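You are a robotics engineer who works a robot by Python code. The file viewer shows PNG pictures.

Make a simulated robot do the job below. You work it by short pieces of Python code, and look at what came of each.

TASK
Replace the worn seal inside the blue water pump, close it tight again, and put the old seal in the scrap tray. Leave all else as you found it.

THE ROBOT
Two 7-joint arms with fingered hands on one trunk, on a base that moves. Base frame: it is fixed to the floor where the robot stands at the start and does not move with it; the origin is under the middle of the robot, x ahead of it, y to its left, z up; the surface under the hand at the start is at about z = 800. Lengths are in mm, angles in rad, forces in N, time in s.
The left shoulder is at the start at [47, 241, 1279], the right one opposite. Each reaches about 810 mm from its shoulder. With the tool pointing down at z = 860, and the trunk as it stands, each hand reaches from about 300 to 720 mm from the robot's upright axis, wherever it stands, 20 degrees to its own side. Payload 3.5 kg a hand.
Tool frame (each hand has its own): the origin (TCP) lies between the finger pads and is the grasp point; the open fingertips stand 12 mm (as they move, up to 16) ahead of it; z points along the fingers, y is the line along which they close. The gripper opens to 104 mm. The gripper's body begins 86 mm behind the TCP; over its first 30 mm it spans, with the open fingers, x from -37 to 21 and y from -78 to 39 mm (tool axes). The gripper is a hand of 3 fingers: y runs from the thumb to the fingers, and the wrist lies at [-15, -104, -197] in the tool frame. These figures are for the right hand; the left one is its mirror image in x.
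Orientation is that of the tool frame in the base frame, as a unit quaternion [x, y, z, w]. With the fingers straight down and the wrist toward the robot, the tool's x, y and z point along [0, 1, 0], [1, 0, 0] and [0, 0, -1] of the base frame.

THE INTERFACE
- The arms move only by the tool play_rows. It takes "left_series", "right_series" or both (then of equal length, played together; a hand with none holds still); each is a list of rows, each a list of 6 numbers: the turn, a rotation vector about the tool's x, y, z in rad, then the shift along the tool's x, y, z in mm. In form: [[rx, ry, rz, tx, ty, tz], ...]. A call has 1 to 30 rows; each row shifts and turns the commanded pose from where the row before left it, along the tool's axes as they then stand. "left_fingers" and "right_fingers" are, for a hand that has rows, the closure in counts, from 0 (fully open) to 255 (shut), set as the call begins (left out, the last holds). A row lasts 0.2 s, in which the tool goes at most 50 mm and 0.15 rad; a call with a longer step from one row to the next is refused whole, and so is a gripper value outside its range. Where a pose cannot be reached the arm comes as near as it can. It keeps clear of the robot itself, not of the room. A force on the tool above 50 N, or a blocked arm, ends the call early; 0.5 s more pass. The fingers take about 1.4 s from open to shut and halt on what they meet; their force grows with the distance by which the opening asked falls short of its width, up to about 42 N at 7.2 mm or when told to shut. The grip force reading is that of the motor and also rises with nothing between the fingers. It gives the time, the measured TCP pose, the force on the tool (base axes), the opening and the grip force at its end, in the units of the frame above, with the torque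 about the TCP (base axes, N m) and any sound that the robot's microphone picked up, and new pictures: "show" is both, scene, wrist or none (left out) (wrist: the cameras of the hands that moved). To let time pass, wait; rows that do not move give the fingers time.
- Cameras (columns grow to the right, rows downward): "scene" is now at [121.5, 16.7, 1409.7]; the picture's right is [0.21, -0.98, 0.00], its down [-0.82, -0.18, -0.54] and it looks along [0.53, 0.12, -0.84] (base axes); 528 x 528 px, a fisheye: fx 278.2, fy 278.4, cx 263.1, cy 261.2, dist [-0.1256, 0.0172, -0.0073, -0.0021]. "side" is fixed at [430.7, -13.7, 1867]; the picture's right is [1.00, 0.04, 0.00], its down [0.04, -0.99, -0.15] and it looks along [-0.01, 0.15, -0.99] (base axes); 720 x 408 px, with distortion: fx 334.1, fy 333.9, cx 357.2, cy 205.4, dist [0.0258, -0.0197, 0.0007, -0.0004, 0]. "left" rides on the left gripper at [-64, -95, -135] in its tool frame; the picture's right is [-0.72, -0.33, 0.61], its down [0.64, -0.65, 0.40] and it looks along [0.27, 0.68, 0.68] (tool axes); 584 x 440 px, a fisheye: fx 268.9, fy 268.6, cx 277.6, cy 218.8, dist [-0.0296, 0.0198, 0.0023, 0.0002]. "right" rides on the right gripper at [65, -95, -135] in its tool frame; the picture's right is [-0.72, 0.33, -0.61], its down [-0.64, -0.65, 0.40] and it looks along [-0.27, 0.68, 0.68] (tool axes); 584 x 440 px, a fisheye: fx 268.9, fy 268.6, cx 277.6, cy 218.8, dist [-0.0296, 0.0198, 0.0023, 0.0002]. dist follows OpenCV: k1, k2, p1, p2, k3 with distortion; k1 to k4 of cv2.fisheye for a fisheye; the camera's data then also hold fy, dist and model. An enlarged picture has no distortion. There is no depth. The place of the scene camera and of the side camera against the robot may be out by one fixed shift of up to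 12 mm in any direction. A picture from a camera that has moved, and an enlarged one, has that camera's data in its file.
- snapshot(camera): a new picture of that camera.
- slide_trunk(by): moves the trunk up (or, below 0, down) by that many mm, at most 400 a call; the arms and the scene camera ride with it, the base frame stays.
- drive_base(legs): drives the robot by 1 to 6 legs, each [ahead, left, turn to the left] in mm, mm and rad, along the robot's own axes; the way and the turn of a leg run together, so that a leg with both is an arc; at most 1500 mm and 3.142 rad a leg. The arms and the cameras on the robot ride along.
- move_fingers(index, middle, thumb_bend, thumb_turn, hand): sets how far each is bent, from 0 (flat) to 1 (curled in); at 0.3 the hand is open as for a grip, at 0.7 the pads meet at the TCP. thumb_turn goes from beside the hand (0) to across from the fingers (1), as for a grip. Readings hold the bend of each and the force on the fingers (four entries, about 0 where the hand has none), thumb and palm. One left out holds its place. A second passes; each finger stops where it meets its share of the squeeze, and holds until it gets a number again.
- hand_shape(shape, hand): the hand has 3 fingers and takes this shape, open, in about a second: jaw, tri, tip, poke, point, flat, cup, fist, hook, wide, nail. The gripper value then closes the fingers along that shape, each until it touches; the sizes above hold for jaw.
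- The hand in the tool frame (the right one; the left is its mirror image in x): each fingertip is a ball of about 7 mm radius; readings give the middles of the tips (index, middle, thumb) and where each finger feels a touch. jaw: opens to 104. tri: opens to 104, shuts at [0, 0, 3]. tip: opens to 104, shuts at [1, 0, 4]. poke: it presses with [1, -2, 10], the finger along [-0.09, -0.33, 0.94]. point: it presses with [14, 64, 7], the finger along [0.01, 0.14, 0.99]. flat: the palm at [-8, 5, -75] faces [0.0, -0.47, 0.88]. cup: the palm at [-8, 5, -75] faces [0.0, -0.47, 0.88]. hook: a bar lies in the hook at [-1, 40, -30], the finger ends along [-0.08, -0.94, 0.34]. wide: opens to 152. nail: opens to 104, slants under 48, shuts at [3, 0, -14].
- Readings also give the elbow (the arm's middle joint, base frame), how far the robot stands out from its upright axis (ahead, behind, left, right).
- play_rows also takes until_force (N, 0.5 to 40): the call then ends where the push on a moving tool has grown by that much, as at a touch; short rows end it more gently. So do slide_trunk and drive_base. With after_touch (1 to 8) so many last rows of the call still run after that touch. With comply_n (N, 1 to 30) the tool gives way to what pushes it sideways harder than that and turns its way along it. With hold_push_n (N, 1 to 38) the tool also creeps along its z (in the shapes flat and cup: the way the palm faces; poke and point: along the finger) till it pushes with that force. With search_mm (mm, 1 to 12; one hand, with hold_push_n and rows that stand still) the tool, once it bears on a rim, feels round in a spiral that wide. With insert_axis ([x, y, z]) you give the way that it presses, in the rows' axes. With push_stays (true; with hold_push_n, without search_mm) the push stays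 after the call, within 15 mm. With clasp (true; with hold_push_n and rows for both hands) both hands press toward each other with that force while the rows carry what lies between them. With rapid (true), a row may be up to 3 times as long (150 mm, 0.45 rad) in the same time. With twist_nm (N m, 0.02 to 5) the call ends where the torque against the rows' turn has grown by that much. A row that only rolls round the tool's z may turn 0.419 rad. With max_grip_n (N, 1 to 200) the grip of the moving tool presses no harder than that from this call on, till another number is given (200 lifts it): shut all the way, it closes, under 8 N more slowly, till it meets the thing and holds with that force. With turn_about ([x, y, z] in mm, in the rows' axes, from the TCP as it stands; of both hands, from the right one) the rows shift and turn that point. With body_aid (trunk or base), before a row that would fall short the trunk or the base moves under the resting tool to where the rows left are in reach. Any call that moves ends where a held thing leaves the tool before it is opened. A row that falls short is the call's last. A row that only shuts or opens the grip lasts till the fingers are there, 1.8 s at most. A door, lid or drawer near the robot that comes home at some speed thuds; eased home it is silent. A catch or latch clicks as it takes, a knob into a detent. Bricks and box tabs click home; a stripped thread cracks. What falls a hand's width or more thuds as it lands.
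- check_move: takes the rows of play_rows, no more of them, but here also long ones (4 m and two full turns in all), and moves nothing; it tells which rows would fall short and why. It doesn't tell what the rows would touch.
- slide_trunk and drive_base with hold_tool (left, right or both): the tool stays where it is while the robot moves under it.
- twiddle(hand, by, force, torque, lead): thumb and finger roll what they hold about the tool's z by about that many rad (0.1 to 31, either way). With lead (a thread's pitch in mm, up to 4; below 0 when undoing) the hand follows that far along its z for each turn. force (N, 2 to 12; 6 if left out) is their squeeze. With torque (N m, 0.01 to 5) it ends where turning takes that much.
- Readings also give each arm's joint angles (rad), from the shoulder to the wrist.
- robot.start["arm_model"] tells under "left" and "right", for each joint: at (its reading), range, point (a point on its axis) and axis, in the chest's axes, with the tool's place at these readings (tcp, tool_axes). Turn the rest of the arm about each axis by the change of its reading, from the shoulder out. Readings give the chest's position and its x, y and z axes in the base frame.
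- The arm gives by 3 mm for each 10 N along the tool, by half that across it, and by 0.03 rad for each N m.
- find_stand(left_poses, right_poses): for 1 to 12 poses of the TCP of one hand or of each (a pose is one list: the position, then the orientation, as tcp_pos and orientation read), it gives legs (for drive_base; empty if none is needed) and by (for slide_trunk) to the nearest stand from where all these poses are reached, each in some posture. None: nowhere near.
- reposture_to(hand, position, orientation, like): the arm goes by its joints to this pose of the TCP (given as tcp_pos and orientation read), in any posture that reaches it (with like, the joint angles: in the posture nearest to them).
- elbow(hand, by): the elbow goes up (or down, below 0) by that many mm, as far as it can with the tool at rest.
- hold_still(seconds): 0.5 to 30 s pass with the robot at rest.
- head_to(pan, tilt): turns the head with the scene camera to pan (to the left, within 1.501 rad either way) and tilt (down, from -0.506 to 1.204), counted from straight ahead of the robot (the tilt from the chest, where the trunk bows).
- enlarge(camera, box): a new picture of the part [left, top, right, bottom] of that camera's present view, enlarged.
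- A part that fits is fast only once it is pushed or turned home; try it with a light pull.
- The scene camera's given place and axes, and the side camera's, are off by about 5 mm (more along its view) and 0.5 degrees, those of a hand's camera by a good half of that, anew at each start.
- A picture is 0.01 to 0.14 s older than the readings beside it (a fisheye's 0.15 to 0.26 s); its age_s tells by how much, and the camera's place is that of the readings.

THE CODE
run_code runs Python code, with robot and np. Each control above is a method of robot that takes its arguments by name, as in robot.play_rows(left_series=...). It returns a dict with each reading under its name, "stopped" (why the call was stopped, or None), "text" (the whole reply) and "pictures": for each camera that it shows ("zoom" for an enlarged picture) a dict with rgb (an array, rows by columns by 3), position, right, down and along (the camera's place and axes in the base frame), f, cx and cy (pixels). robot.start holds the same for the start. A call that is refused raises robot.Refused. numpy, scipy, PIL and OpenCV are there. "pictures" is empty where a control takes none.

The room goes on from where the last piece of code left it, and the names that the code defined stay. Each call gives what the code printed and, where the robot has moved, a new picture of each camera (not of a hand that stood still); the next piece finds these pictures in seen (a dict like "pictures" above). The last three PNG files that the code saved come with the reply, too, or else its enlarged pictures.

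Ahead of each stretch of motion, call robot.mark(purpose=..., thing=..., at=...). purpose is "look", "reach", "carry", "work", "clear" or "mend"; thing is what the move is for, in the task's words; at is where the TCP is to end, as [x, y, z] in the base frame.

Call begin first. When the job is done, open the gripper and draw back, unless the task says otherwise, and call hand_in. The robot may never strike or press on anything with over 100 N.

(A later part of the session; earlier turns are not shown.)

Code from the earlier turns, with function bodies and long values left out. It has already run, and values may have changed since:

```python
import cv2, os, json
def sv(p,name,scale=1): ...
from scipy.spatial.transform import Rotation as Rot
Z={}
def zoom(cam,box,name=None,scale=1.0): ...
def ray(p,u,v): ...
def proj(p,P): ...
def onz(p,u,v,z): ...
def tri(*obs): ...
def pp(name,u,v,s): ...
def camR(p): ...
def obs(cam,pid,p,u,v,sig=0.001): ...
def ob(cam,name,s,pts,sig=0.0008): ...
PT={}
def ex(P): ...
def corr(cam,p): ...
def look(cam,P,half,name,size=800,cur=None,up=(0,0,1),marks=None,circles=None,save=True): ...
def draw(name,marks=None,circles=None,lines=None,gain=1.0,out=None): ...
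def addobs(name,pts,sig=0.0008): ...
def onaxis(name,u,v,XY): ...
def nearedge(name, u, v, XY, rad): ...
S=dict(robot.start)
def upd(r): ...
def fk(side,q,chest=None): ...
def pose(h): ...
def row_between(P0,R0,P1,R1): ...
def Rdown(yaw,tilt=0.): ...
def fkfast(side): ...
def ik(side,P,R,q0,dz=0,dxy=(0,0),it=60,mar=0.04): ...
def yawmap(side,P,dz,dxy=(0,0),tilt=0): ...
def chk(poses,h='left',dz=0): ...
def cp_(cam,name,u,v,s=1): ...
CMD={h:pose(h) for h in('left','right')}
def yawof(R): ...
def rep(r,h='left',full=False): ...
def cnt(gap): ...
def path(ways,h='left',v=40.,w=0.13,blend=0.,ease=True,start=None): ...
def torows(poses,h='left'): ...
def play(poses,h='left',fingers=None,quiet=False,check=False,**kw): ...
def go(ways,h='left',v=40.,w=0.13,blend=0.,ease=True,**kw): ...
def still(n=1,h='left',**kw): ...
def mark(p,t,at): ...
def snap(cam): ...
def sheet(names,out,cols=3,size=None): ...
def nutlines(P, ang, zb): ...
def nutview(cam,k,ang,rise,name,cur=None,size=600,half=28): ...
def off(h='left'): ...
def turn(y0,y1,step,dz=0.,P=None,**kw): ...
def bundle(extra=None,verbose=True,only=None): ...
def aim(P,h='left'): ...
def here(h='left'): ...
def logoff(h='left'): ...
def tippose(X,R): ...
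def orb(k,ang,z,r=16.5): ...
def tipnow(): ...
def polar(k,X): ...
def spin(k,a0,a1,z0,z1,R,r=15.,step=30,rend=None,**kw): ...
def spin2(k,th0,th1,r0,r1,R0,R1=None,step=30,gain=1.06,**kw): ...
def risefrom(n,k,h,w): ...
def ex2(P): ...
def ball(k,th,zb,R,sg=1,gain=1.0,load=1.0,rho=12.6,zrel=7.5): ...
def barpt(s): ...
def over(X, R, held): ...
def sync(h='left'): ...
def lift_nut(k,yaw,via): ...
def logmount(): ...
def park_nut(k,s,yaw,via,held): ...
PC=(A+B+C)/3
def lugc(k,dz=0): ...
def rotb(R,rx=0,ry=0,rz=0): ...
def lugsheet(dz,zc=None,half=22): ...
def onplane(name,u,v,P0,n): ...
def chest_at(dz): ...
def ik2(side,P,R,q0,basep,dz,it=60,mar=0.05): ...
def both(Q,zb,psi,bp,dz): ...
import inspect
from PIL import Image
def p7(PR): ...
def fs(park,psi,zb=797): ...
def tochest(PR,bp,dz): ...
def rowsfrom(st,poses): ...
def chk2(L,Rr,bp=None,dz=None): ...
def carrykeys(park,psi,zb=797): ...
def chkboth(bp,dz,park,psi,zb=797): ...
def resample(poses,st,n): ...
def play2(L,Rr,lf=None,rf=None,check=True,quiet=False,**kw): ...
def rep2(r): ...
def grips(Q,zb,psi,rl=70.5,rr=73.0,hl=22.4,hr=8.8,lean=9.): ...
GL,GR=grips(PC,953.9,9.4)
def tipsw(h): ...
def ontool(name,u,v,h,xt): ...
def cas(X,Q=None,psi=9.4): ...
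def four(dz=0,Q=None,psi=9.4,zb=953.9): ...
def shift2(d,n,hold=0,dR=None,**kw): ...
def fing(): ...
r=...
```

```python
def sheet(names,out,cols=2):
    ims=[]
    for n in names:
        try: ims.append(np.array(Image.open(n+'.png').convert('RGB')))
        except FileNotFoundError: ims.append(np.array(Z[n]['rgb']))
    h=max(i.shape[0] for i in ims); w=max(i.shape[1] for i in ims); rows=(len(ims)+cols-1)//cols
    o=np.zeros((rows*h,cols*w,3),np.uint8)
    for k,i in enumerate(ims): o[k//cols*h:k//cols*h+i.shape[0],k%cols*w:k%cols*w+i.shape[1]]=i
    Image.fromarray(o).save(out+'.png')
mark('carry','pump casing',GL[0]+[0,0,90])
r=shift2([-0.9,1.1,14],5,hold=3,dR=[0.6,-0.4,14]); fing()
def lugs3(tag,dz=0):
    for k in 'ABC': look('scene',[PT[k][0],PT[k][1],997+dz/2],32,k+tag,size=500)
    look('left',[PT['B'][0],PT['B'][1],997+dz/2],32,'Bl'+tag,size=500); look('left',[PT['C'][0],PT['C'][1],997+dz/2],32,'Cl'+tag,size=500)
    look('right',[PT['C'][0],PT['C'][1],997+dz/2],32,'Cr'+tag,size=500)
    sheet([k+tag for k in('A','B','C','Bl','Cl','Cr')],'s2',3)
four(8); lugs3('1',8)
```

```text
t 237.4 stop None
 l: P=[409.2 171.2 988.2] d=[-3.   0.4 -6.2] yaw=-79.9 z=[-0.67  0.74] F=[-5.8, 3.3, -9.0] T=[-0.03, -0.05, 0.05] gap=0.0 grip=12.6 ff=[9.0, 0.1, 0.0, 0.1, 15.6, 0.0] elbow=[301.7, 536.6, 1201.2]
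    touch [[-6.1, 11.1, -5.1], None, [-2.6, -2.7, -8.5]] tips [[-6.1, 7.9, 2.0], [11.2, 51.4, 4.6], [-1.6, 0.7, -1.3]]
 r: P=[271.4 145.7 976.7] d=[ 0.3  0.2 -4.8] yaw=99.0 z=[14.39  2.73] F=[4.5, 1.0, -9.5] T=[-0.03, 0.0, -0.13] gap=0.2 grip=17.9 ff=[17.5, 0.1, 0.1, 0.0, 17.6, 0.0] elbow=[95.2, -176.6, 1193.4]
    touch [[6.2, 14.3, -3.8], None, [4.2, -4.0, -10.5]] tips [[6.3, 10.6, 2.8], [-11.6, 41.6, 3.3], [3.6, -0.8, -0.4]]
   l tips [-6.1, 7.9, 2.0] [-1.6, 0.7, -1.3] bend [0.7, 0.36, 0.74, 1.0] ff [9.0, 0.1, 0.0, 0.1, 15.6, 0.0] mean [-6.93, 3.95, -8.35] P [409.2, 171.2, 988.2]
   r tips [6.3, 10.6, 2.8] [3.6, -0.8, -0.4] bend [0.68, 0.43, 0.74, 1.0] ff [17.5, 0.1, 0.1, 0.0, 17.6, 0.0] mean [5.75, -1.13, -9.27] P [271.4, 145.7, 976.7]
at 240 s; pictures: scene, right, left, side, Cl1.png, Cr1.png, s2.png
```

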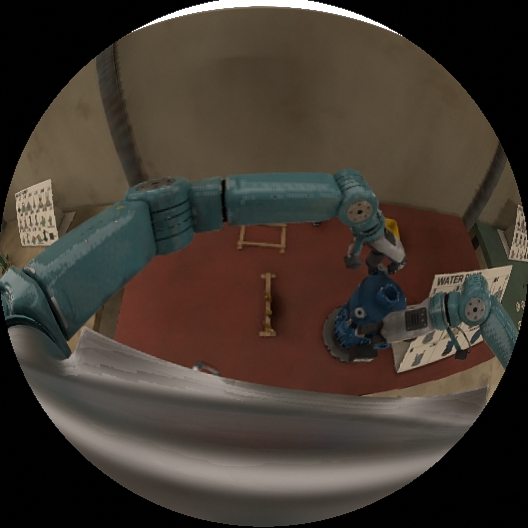

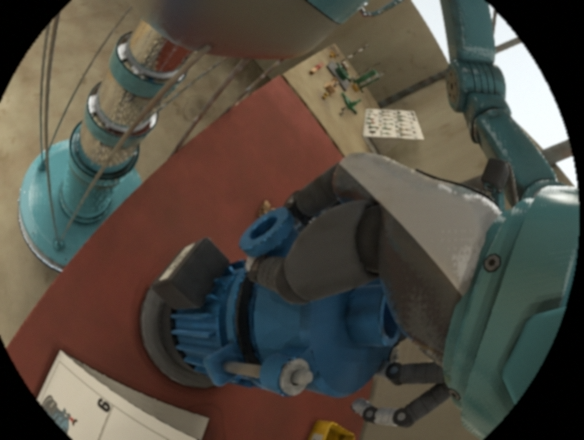

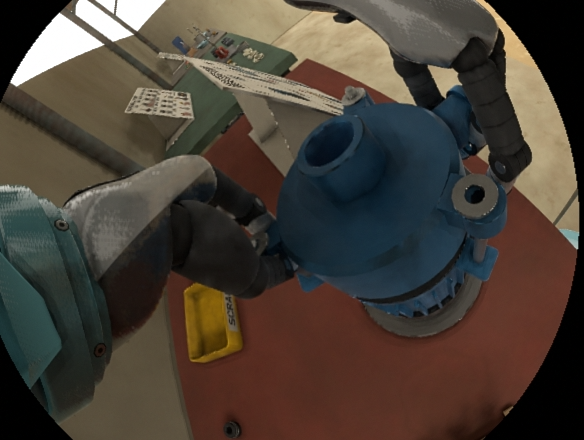

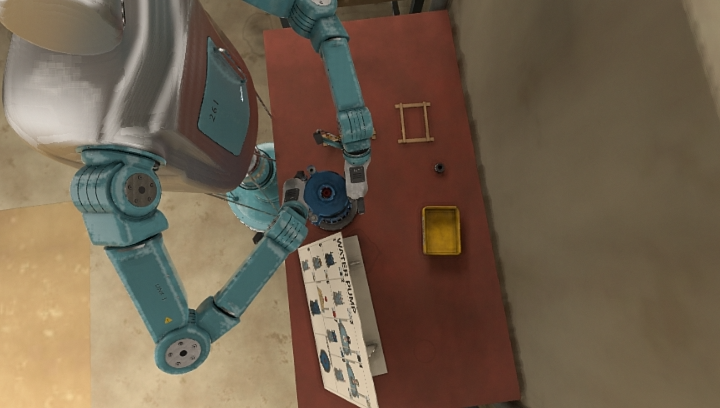

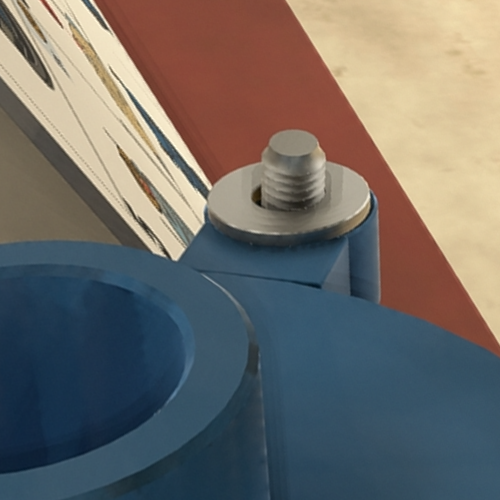

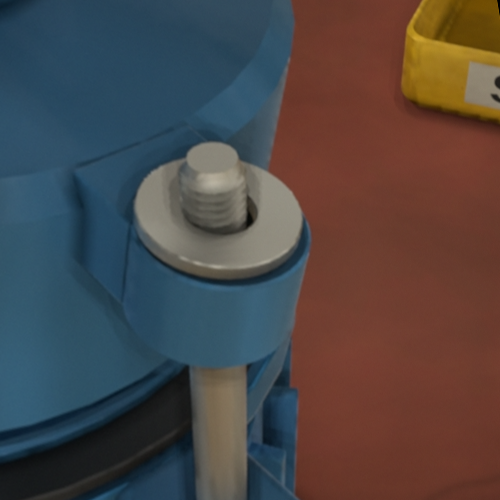

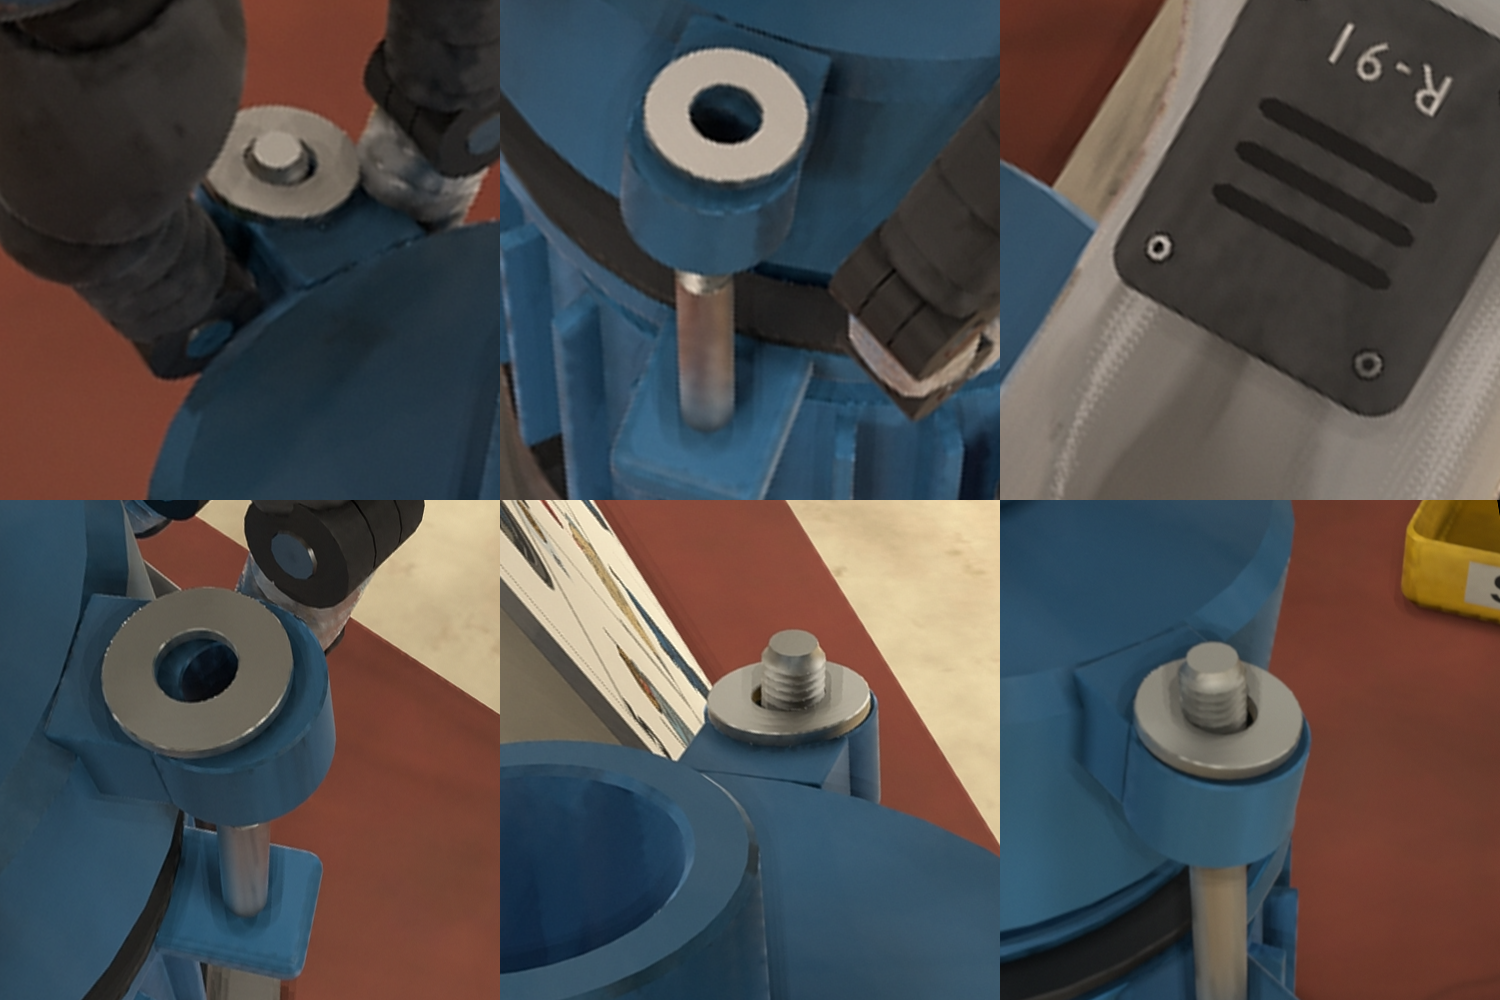

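```python
def casing_pts(Q,Rm):
    """wire model; Q = bottom centre, Rm columns = (to lug A, lateral, up)"""
    t=np.linspace(0,2*np.pi,60,endpoint=False); ring=lambda r,z,c=(0,0):np.stack([c[0]+r*np.cos(t),c[1]+r*np.sin(t),z+0*t],1)
    P=[ring(21,66.5),ring(15,67.1),ring(56,43.4),ring(60,39.4)]
    for a in(0,120,240):
        c=73.6*np.array([np.cos(np.radians(a)),np.sin(np.radians(a))]); k=np.cos(t-np.radians(a))>-0.05
        P+=[ring(10.7,43.4,c)[k][::2],ring(10.7,29.4,c)[k][::2]]
    return np.vstack(P)@Rm.T+Q
def Rcas(psi=9.4,roll=0,pitch=0): return Rot.from_euler('ZYX',[psi,pitch,roll],degrees=True).as_matrix()
def overlay(name,pts,col=(0,255,0),out=None):
    q=Z[name]; im=q['rgb'].copy()
    for u,v in proj(q,pts):
        if 0<=u<im.shape[1] and 0<=v<im.shape[0]: cv2.circle(im,(int(round(u)),int(round(v))),1,col,-1)
    Image.fromarray(im).save((out or name)+'.png')
lugs3('2',8)
print(S['time_s'])
B=tri((Z['B1'],226,115),(Z['Bl1'],197,168)); C=tri((Z['Cl1'],288,203),(Z['Cr1'],218,216)); print(B,C,PT['B'],PT['C'])
print(onaxis(Z['A1'],283,163,PT['A']) if 'onaxis' in globals() else '')
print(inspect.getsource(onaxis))
```

```text
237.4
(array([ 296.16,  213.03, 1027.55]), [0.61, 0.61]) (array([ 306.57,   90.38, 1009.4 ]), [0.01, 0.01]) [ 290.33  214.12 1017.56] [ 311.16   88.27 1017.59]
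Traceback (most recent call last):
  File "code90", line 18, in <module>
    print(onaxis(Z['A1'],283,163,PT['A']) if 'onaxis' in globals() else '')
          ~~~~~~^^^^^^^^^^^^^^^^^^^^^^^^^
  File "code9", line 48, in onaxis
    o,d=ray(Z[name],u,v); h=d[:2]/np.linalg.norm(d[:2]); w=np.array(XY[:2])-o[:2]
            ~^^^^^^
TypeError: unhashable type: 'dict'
at 240 s; pictures: Cl2.png, Cr2.png, s2.png
```

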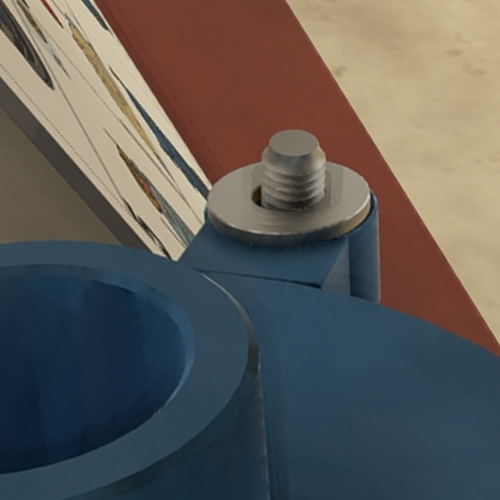

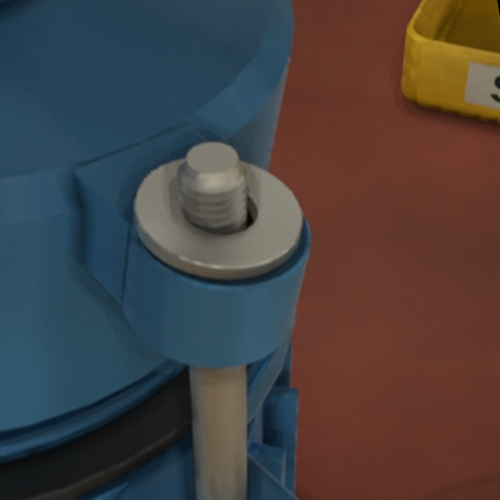

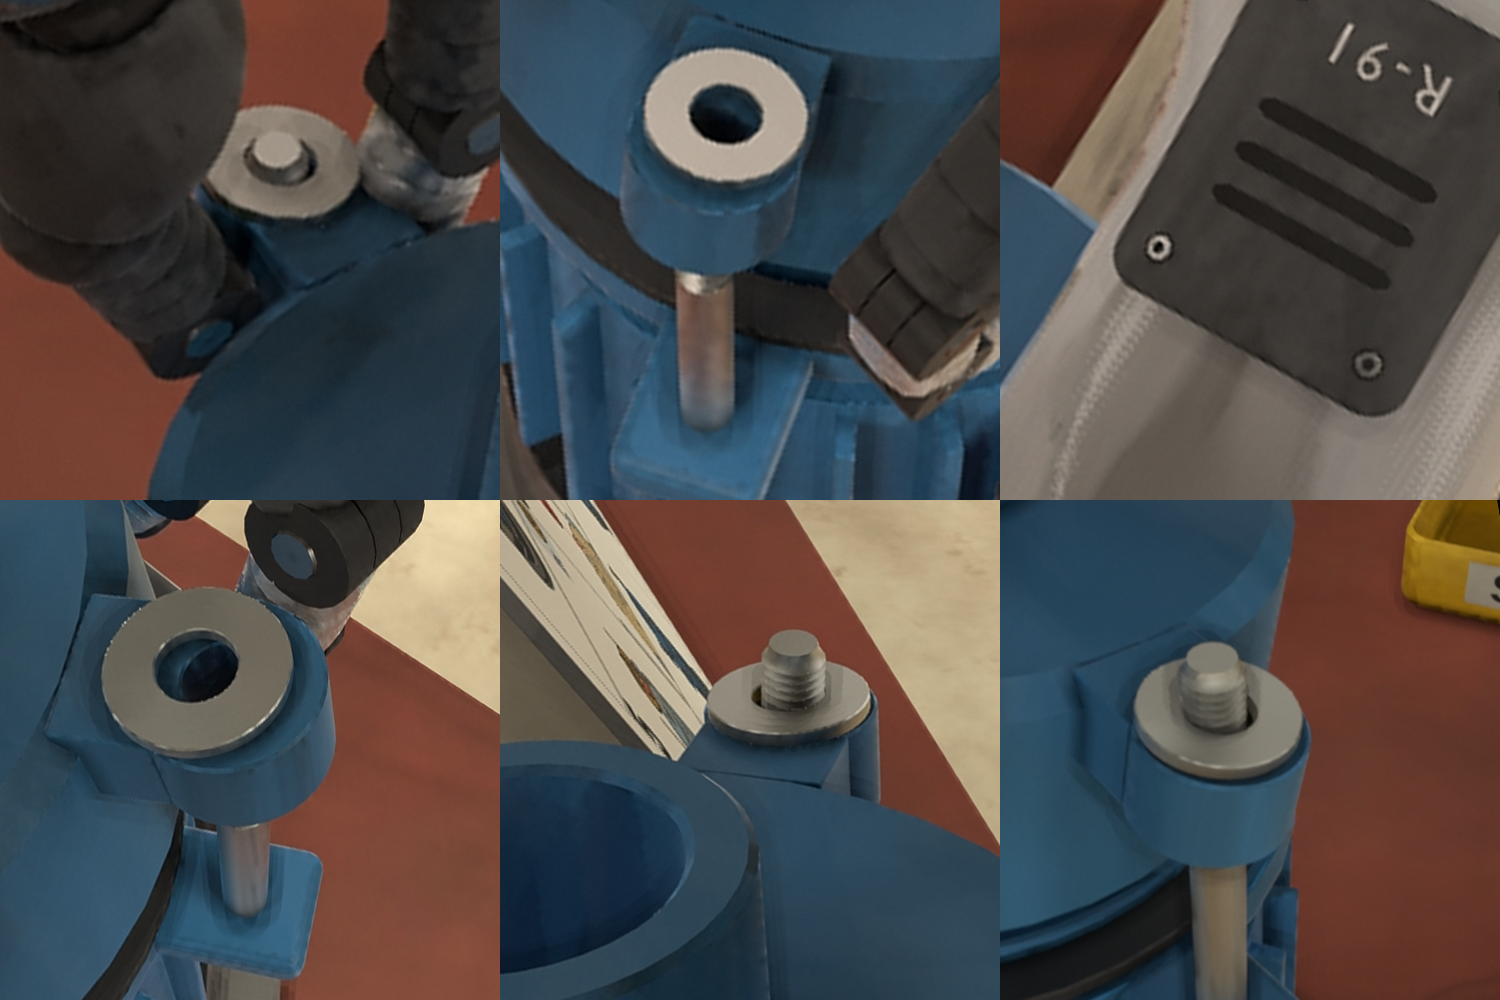

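```python
def rigid2(c,rv,d,n,hold=0,dL=(0,0,0),dR=(0,0,0),ease=True,**kw):
    """turn both hands about the point c by rotation vector rv (deg, base axes) and shift by d"""
    t=(np.arange(n)+1)/n
    if ease: t=t*t*(3-2*t)
    t=np.r_[t,np.ones(hold)]; out={}
    for h,e in(('left',dL),('right',dR)):
        P,R=CMD[h]; out[h]=[]
        for x in t:
            W=Rot.from_rotvec(np.radians(rv)*x).as_matrix(); out[h].append((W@(P-c)+c+(np.array(d,float)+e)*x,W@R))
    return play2(out['left'],out['right'],**kw)
uA3=np.array([np.cos(np.radians(9.4)),np.sin(np.radians(9.4)),0]); vA3=np.array([-uA3[1],uA3[0],0])
mark('mend','pump casing (level it)',CMD['left'][0]+[0,0,5])
r=rigid2(np.array([PC[0],PC[1],1008.]),-7.2*uA3,[0,0,2],7,hold=3,dL=-1.5*uA3+[0,0,2.5],dR=1.0*uA3); fing()
lugs3('3',16)
```

```text
t 241.8 stop stopped in row 9 (left hand): the held thing left the tool; the commanded pose is now the measured one
 l: P=[407.7 169.8 990.2] d=[0. 0. 0.] yaw=-80.1 z=[  1.29 -10.31] F=[-0.9, 1.2, -5.8] T=[0.07, 0.03, 0.09] gap=0.0 grip=14.3 ff=[9.9, 0.0, 0.0, 0.0, 18.3, 0.0] elbow=[295.9, 554.0, 1185.4]
    touch [[-6.4, 14.0, -7.6], None, [-1.0, 0.1, -8.1]] tips [[-5.5, 9.2, 2.6], [11.2, 51.4, 4.6], [-1.3, 1.9, -0.8]]
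 r: P=[272.6 141.4 979.6] d=[0. 0. 0.] yaw=98.7 z=[17.12 -9.2 ] F=[1.1, 1.7, -7.9] T=[-0.05, -0.02, -0.17] gap=0.2 grip=14.0 ff=[9.8, 0.0, 0.0, 0.0, 17.2, 0.0] elbow=[106.8, -169.1, 1185.8]
    touch [[9.4, 21.6, -19.7], None, [3.8, -1.3, -9.9]] tips [[6.3, 10.6, 2.8], [-11.6, 41.6, 3.3], [3.9, 2.7, -1.2]]
    stopped in row 9 (left hand): the held thing left the tool; the commanded pose is now the measured one
   l tips [-5.5, 9.2, 2.6] [-1.3, 1.9, -0.8] bend [0.7, 0.36, 0.75, 1.0] ff [9.9, 0.0, 0.0, 0.0, 18.3, 0.0] mean [-2.54, 0.98, -10.22] P [407.7, 169.8, 990.2]
   r tips [6.3, 10.6, 2.8] [3.9, 2.7, -1.2] bend [0.68, 0.43, 0.75, 1.0] ff [9.8, 0.0, 0.0, 0.0, 17.2, 0.0] mean [-0.29, -0.49, -8.54] P [272.6, 141.4, 979.6]
at 245 s; pictures: scene, right, left, side, Cl3.png, Cr3.png, s2.png
```

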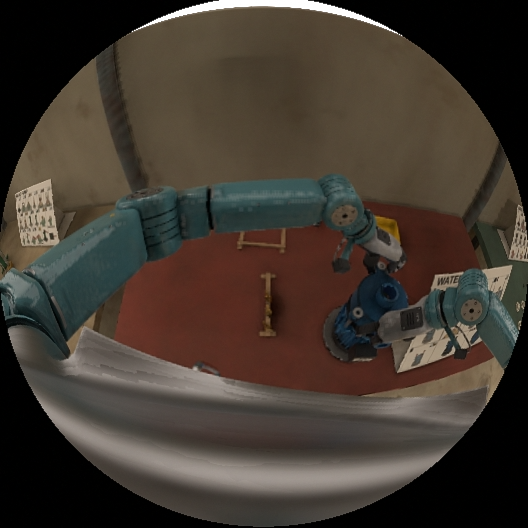

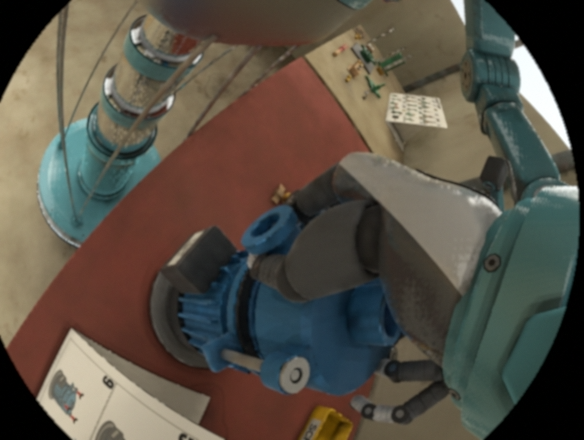

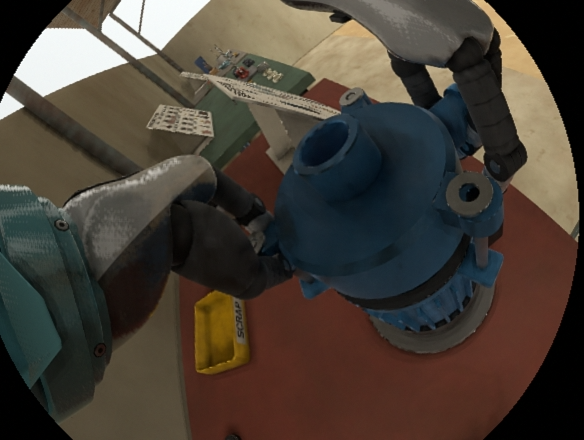

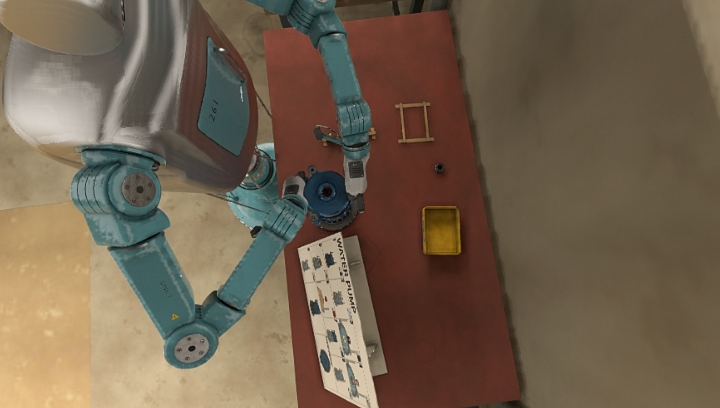

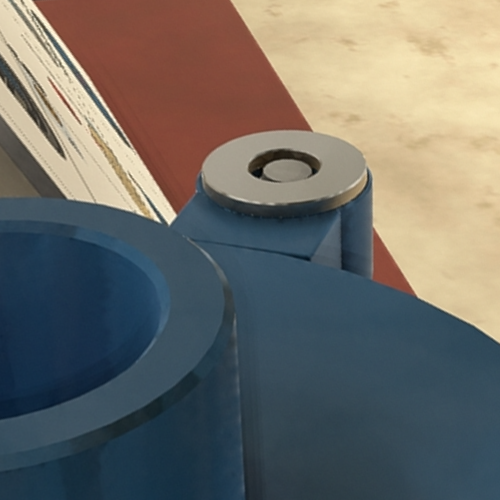

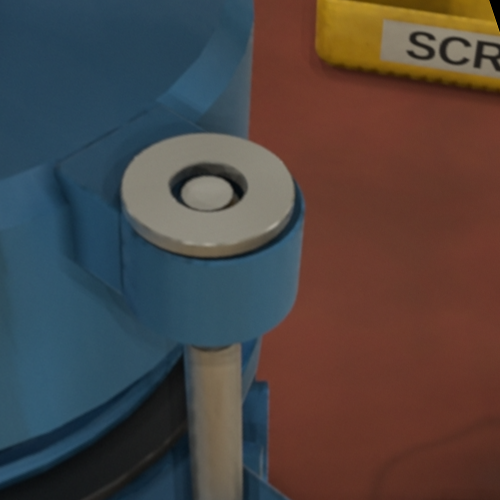

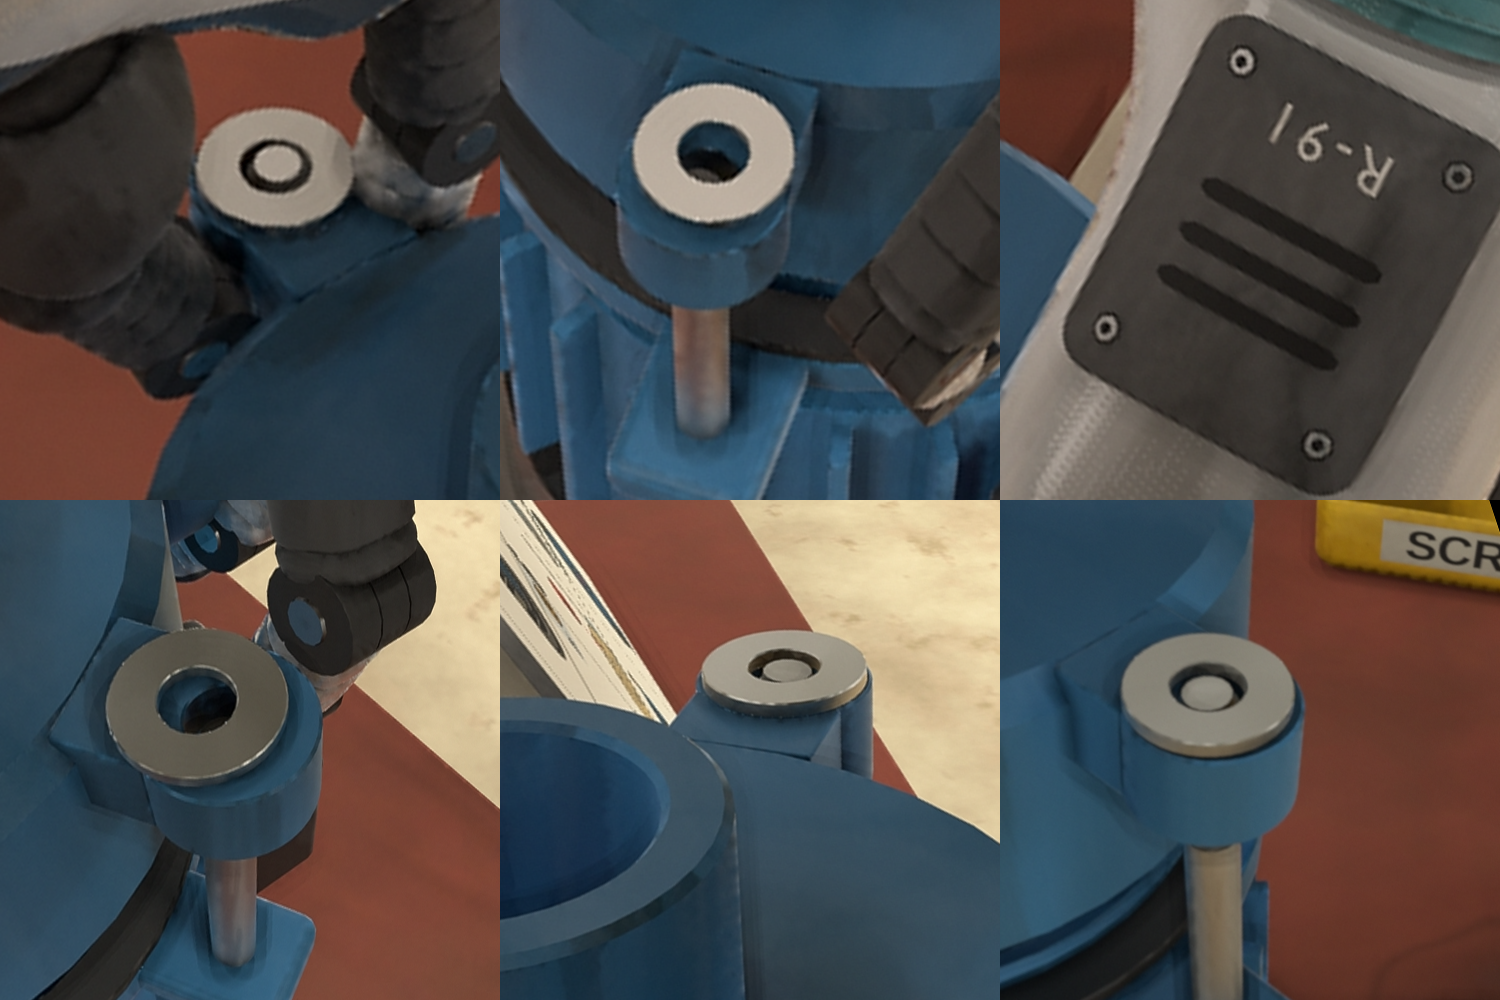

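```python
mark('carry','pump casing',CMD['left'][0]+[0,0,75])
r=rigid2(np.array([PC[0],PC[1],1012.]),-2.6*uA3,[0,0,23],10,hold=1,dL=[0,0,5]); fing()
def lugs3(tag,dz=0,half=32,Q=None,psi=9.4):
    Q=PC if Q is None else Q
    c={k:np.array([Q[0]+73.6*np.cos(np.radians(psi+a)),Q[1]+73.6*np.sin(np.radians(psi+a)),997+dz]) for k,a in zip('ABC',(0,120,240))}
    for k in 'AB': look('scene',c[k],half,k+tag,size=500)
    look('left',c['B'],half,'Bl'+tag,size=500); look('left',c['C'],half,'Cl'+tag,size=500)
    look('right',c['C'],half,'Cr'+tag,size=500); look('side',[Q[0],Q[1],997+dz],100,'S'+tag,size=500)
    sheet([k+tag for k in('A','B','S','Bl','Cl','Cr')],'s2',3)
four(45); lugs3('4',35,40)
```

```text
t 247.8 stop None
 l: P=[ 410.5  168.1 1018.5] d=[ 2.64 -0.72  0.32] yaw=-80.3 z=[  2.7  -15.38] F=[-2.5, 1.3, -7.1] T=[0.0, -0.04, 0.05] gap=0.0 grip=12.1 ff=[8.9, 0.0, 0.0, 0.1, 15.9, 0.0] elbow=[300.5, 562.8, 1193.6]
    touch [[-6.8, 16.0, -10.5], None, [-0.3, -2.3, -9.5]] tips [[-5.5, 9.2, 2.6], [11.2, 51.4, 4.6], [-1.3, 1.9, -0.8]]
 r: P=[ 274.   139.9 1005. ] d=[ 1.16 -0.06  2.14] yaw=98.6 z=[ 17.8 -12.9] F=[2.1, -0.1, -6.6] T=[-0.05, -0.01, -0.15] gap=0.2 grip=16.5 ff=[12.6, 0.1, 0.0, 0.0, 20.4, 0.0] elbow=[115.1, -165.6, 1192.1]
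    touch [[8.3, 23.5, -21.2], None, [2.5, -1.3, -10.2]] tips [[5.8, 11.7, 3.8], [-11.6, 41.6, 3.3], [4.1, 3.4, -1.7]]
   l tips [-5.5, 9.2, 2.6] [-1.3, 1.9, -0.8] bend [0.7, 0.36, 0.75, 1.0] ff [8.9, 0.0, 0.0, 0.1, 15.9, 0.0] mean [-2.54, 0.98, -10.22] P [410.5, 168.1, 1018.5]
   r tips [5.8, 11.7, 3.8] [4.1, 3.4, -1.7] bend [0.67, 0.43, 0.77, 1.0] ff [12.6, 0.1, 0.0, 0.0, 20.4, 0.0] mean [-0.29, -0.49, -8.54] P [274.0, 139.9, 1005.0]
at 257 s; pictures: scene, right, left, side, Cr4.png, S4.png, s2.png
```

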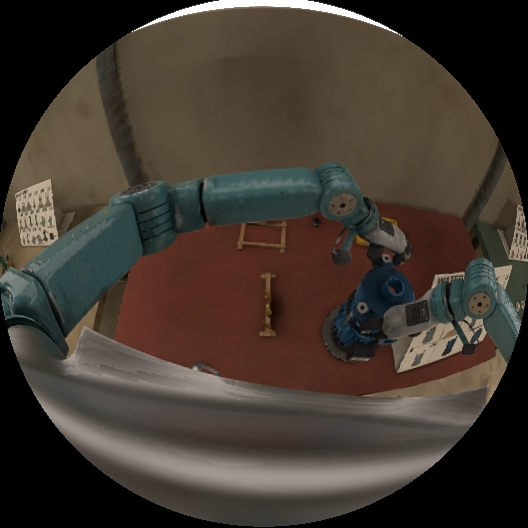

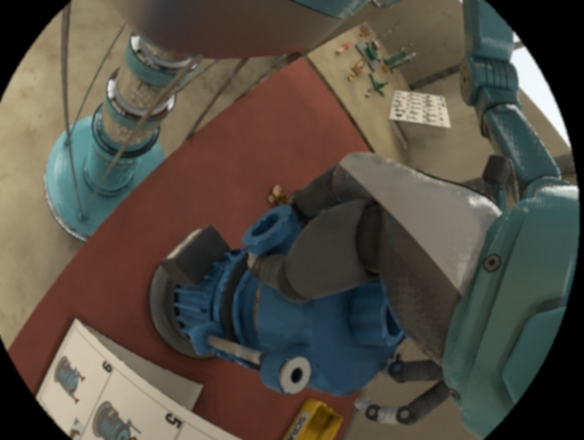

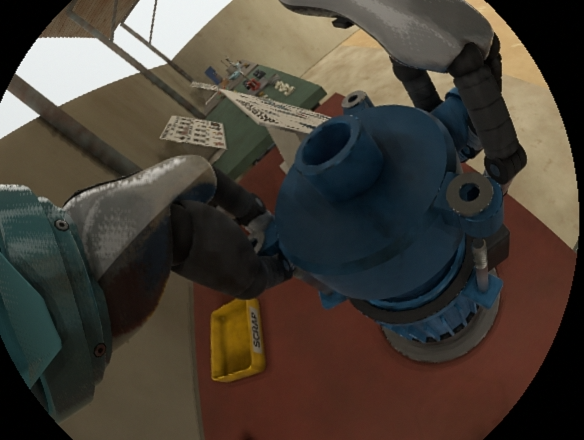

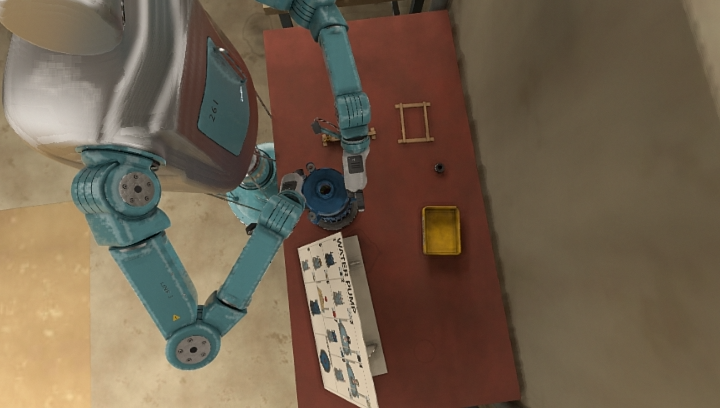

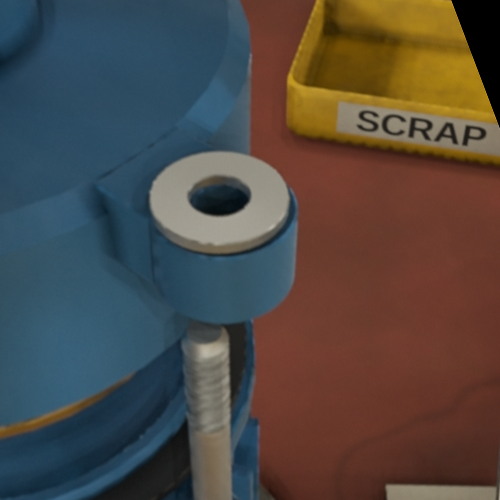

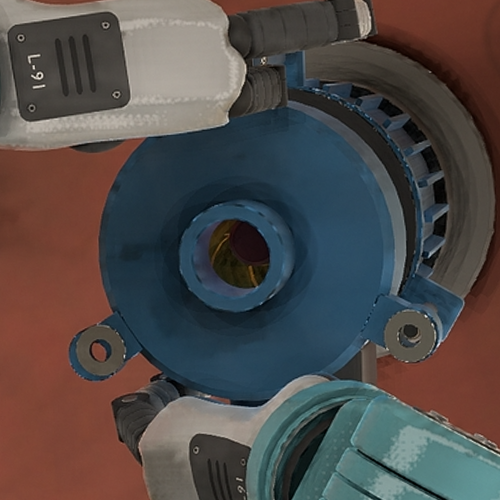

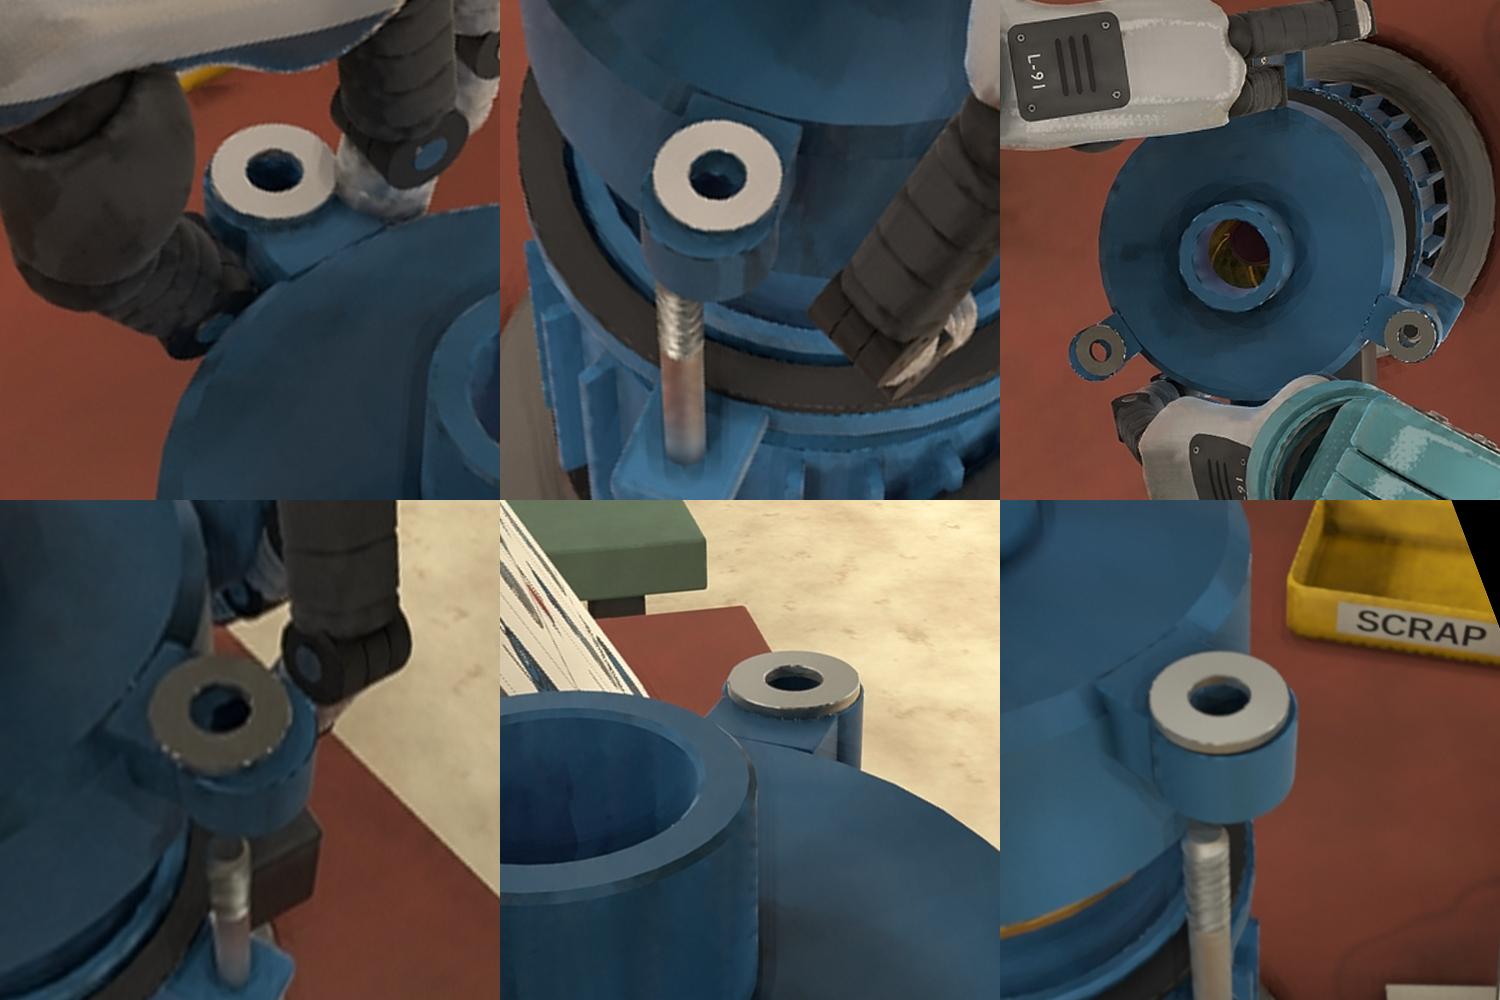

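```python
Bw=tri((Z['B4'],217,177),(Z['Bl4'],221,205),(Z['S4'],98,351)); Cw=tri((Z['Cl4'],293,178),(Z['Cr4'],219,195),(Z['S4'],412,336)); print(Bw,Cw)
o,d=ray(Z['A4'],274,171); M=(Bw[0]+Cw[0])/2
ts=np.linspace(200,700,5000); X=o+ts[:,None]*d; Aw=X[np.argmin(abs(np.linalg.norm(X-M,axis=1)-109.5)+ (X[:,2]>1080)*99+(X[:,2]<1000)*99)]; print(Aw)
def carry2(ways,v=22,blend=40,hold=0,**kw):
    """ways: offsets from the present commanded poses, the same for both hands"""
    pl=path([(CMD['left'][0]+np.array(w,float),CMD['left'][1]) for w in ways],'left',v=v,blend=blend)
    pl=pl+[pl[-1]]*hold
    pr=[(CMD['right'][0]+p[0]-CMD['left'][0],CMD['right'][1]) for p in pl]
    if kw.pop('dry',False): return pl,pr
    return play2(pl,pr,**kw)
PARKC=np.array([325.,510.]); dxy=PARKC-np.array([PC[0]+2,PC[1]-1])
zb_now=(Bw[0][2]+Cw[0][2]+Aw[2])/3-45.4; print('bottom',zb_now)
full=[[0,0,48],[dxy[0]*.5,dxy[1]*.5,48],[dxy[0],dxy[1],-50],[dxy[0],dxy[1],797-zb_now]]
print(chk2([(CMD['left'][0]+w,CMD['left'][1]) for w in full],[(CMD['right'][0]+w,CMD['right'][1]) for w in full])[:300])
q=S['right_joint angles']
for w in full:
    q,e,pts=ik('right',CMD['right'][0]+w,CMD['right'][1],q,it=30); print(round(e,1),q,'elbow',pts[3],'wrist',pts[5])
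```

```text
(array([ 296.24,  215.77, 1048.89]), [0.36, 0.63, 0.64]) (array([ 305.51,   90.88, 1046.52]), [1.05, 0.98, 0.98])
[ 409.79  164.69 1048.26]
bottom 1002.4897366959536
every row is in reach | left fingertips at the last pose, as now bent (base frame): [[386.0, 513.0, 814.0], [410.0, 475.0, 819.0], [390.0, 522.0, 817.0]] | right fingertips at the last pose, as now bent (base frame): [[249.0, 503.0, 787.0], [261.0, 535.0, 785.0], [251.0, 495.0, 794.0]]
0.0 [ 0.62  1.08 -0.76  2.46  1.36 -1.32 -0.64] elbow [ 130.99 -170.98 1209.72] wrist [ 267.92   67.38 1262.45]
0.0 [ 0.88  0.41 -1.15  2.3   1.   -1.55 -0.18] elbow [ 248.45  -10.55 1147.41] wrist [ 260.9   244.3  1262.47]
0.0 [ 0.82 -0.1  -1.43  1.65  0.71 -1.3  -0.19] elbow [ 239.3   144.92 1122.11] wrist [ 253.87  421.21 1164.47]
0.0 [ 0.63 -0.15 -1.54  1.16  0.63 -0.87 -0.41] elbow [ 191.91  159.78 1087.49] wrist [ 253.87  421.2  1008.98]
at 261 s; pictures: scene, side
```

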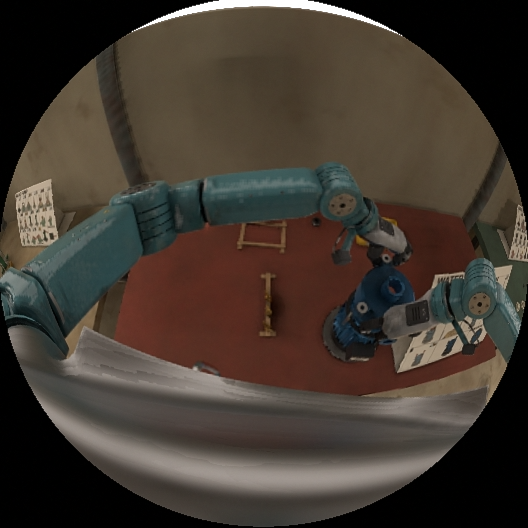

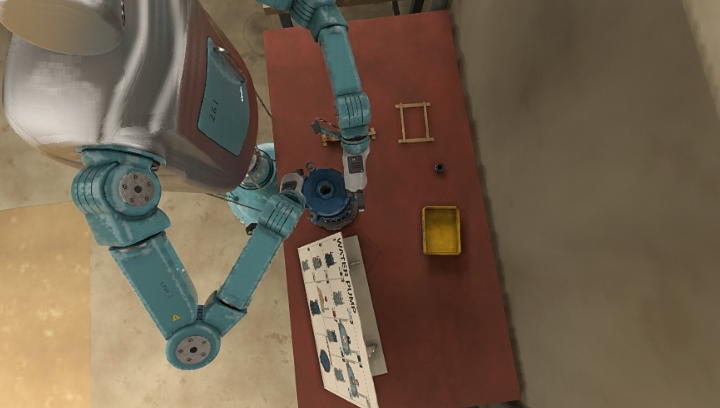

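```python
ways=[[0,0,50],[dxy[0]*.55,dxy[1]*.55,50],[dxy[0],dxy[1],-30],[dxy[0],dxy[1],-130]]
mark('carry','pump casing',CMD['left'][0]+[dxy[0],dxy[1],797-zb_now])
pl,pr=carry2(ways,v=22,blend=22,dry=True); print(len(pl)); print([np.round(p[0]-CMD['left'][0]) for p in pl[:8]])
r=play2(pl,pr); fing()
lugs3('5',zb_now-130-953.9,40,Q=PARKC)
```

```text
26
[array([-0., -0.,  7.]), array([-0.,  0., 21.]), array([-0.,  3., 42.]), array([-1., 22., 50.]), array([-2., 43., 50.]), array([-3., 64., 50.]), array([-3., 86., 50.]), array([ -4., 107.,  50.])]
t 266.9 stop None
 l: P=[394.7 522.2 888. ] d=[ 0.89 -0.44 -0.18] yaw=-80.2 z=[  2.14 -15.63] F=[-1.9, 0.9, -7.9] T=[-0.02, -0.05, 0.04] gap=0.0 grip=11.3 ff=[8.5, 0.1, 0.1, 0.0, 14.0, 0.0] elbow=[167.0, 789.7, 1177.9]
    touch [[-6.1, 16.0, -9.7], None, [-0.5, -1.3, -12.3]] tips [[-5.5, 9.2, 2.6], [11.2, 51.4, 4.6], [-0.3, 2.2, -1.0]]
 r: P=[258.4 493.9 873.9] d=[-0.39  0.13  1.04] yaw=98.7 z=[ 18.11 -14.05] F=[2.9, -0.8, -8.1] T=[-0.02, 0.02, -0.24] gap=0.2 grip=17.8 ff=[14.1, 0.0, 0.1, 0.0, 21.0, 0.1] elbow=[228.9, 147.2, 1112.1]
    touch [[9.6, 23.6, -21.0], None, [2.9, -0.5, -10.4]] tips [[5.8, 11.7, 3.8], [-11.6, 41.6, 3.3], [3.2, 2.6, -0.5]]
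   l tips [-5.5, 9.2, 2.6] [-0.3, 2.2, -1.0] bend [0.7, 0.36, 0.76, 1.0] ff [8.5, 0.1, 0.1, 0.0, 14.0, 0.0] mean [-2.54, 0.98, -10.22] P [394.7, 522.2, 888.0]
   r tips [5.8, 11.7, 3.8] [3.2, 2.6, -0.5] bend [0.67, 0.43, 0.77, 1.0] ff [14.1, 0.0, 0.1, 0.0, 21.0, 0.1] mean [-0.29, -0.49, -8.54] P [258.4, 493.9, 873.9]
at 267 s; pictures: scene, right, left, side, Cr5.png, S5.png, s2.png
```

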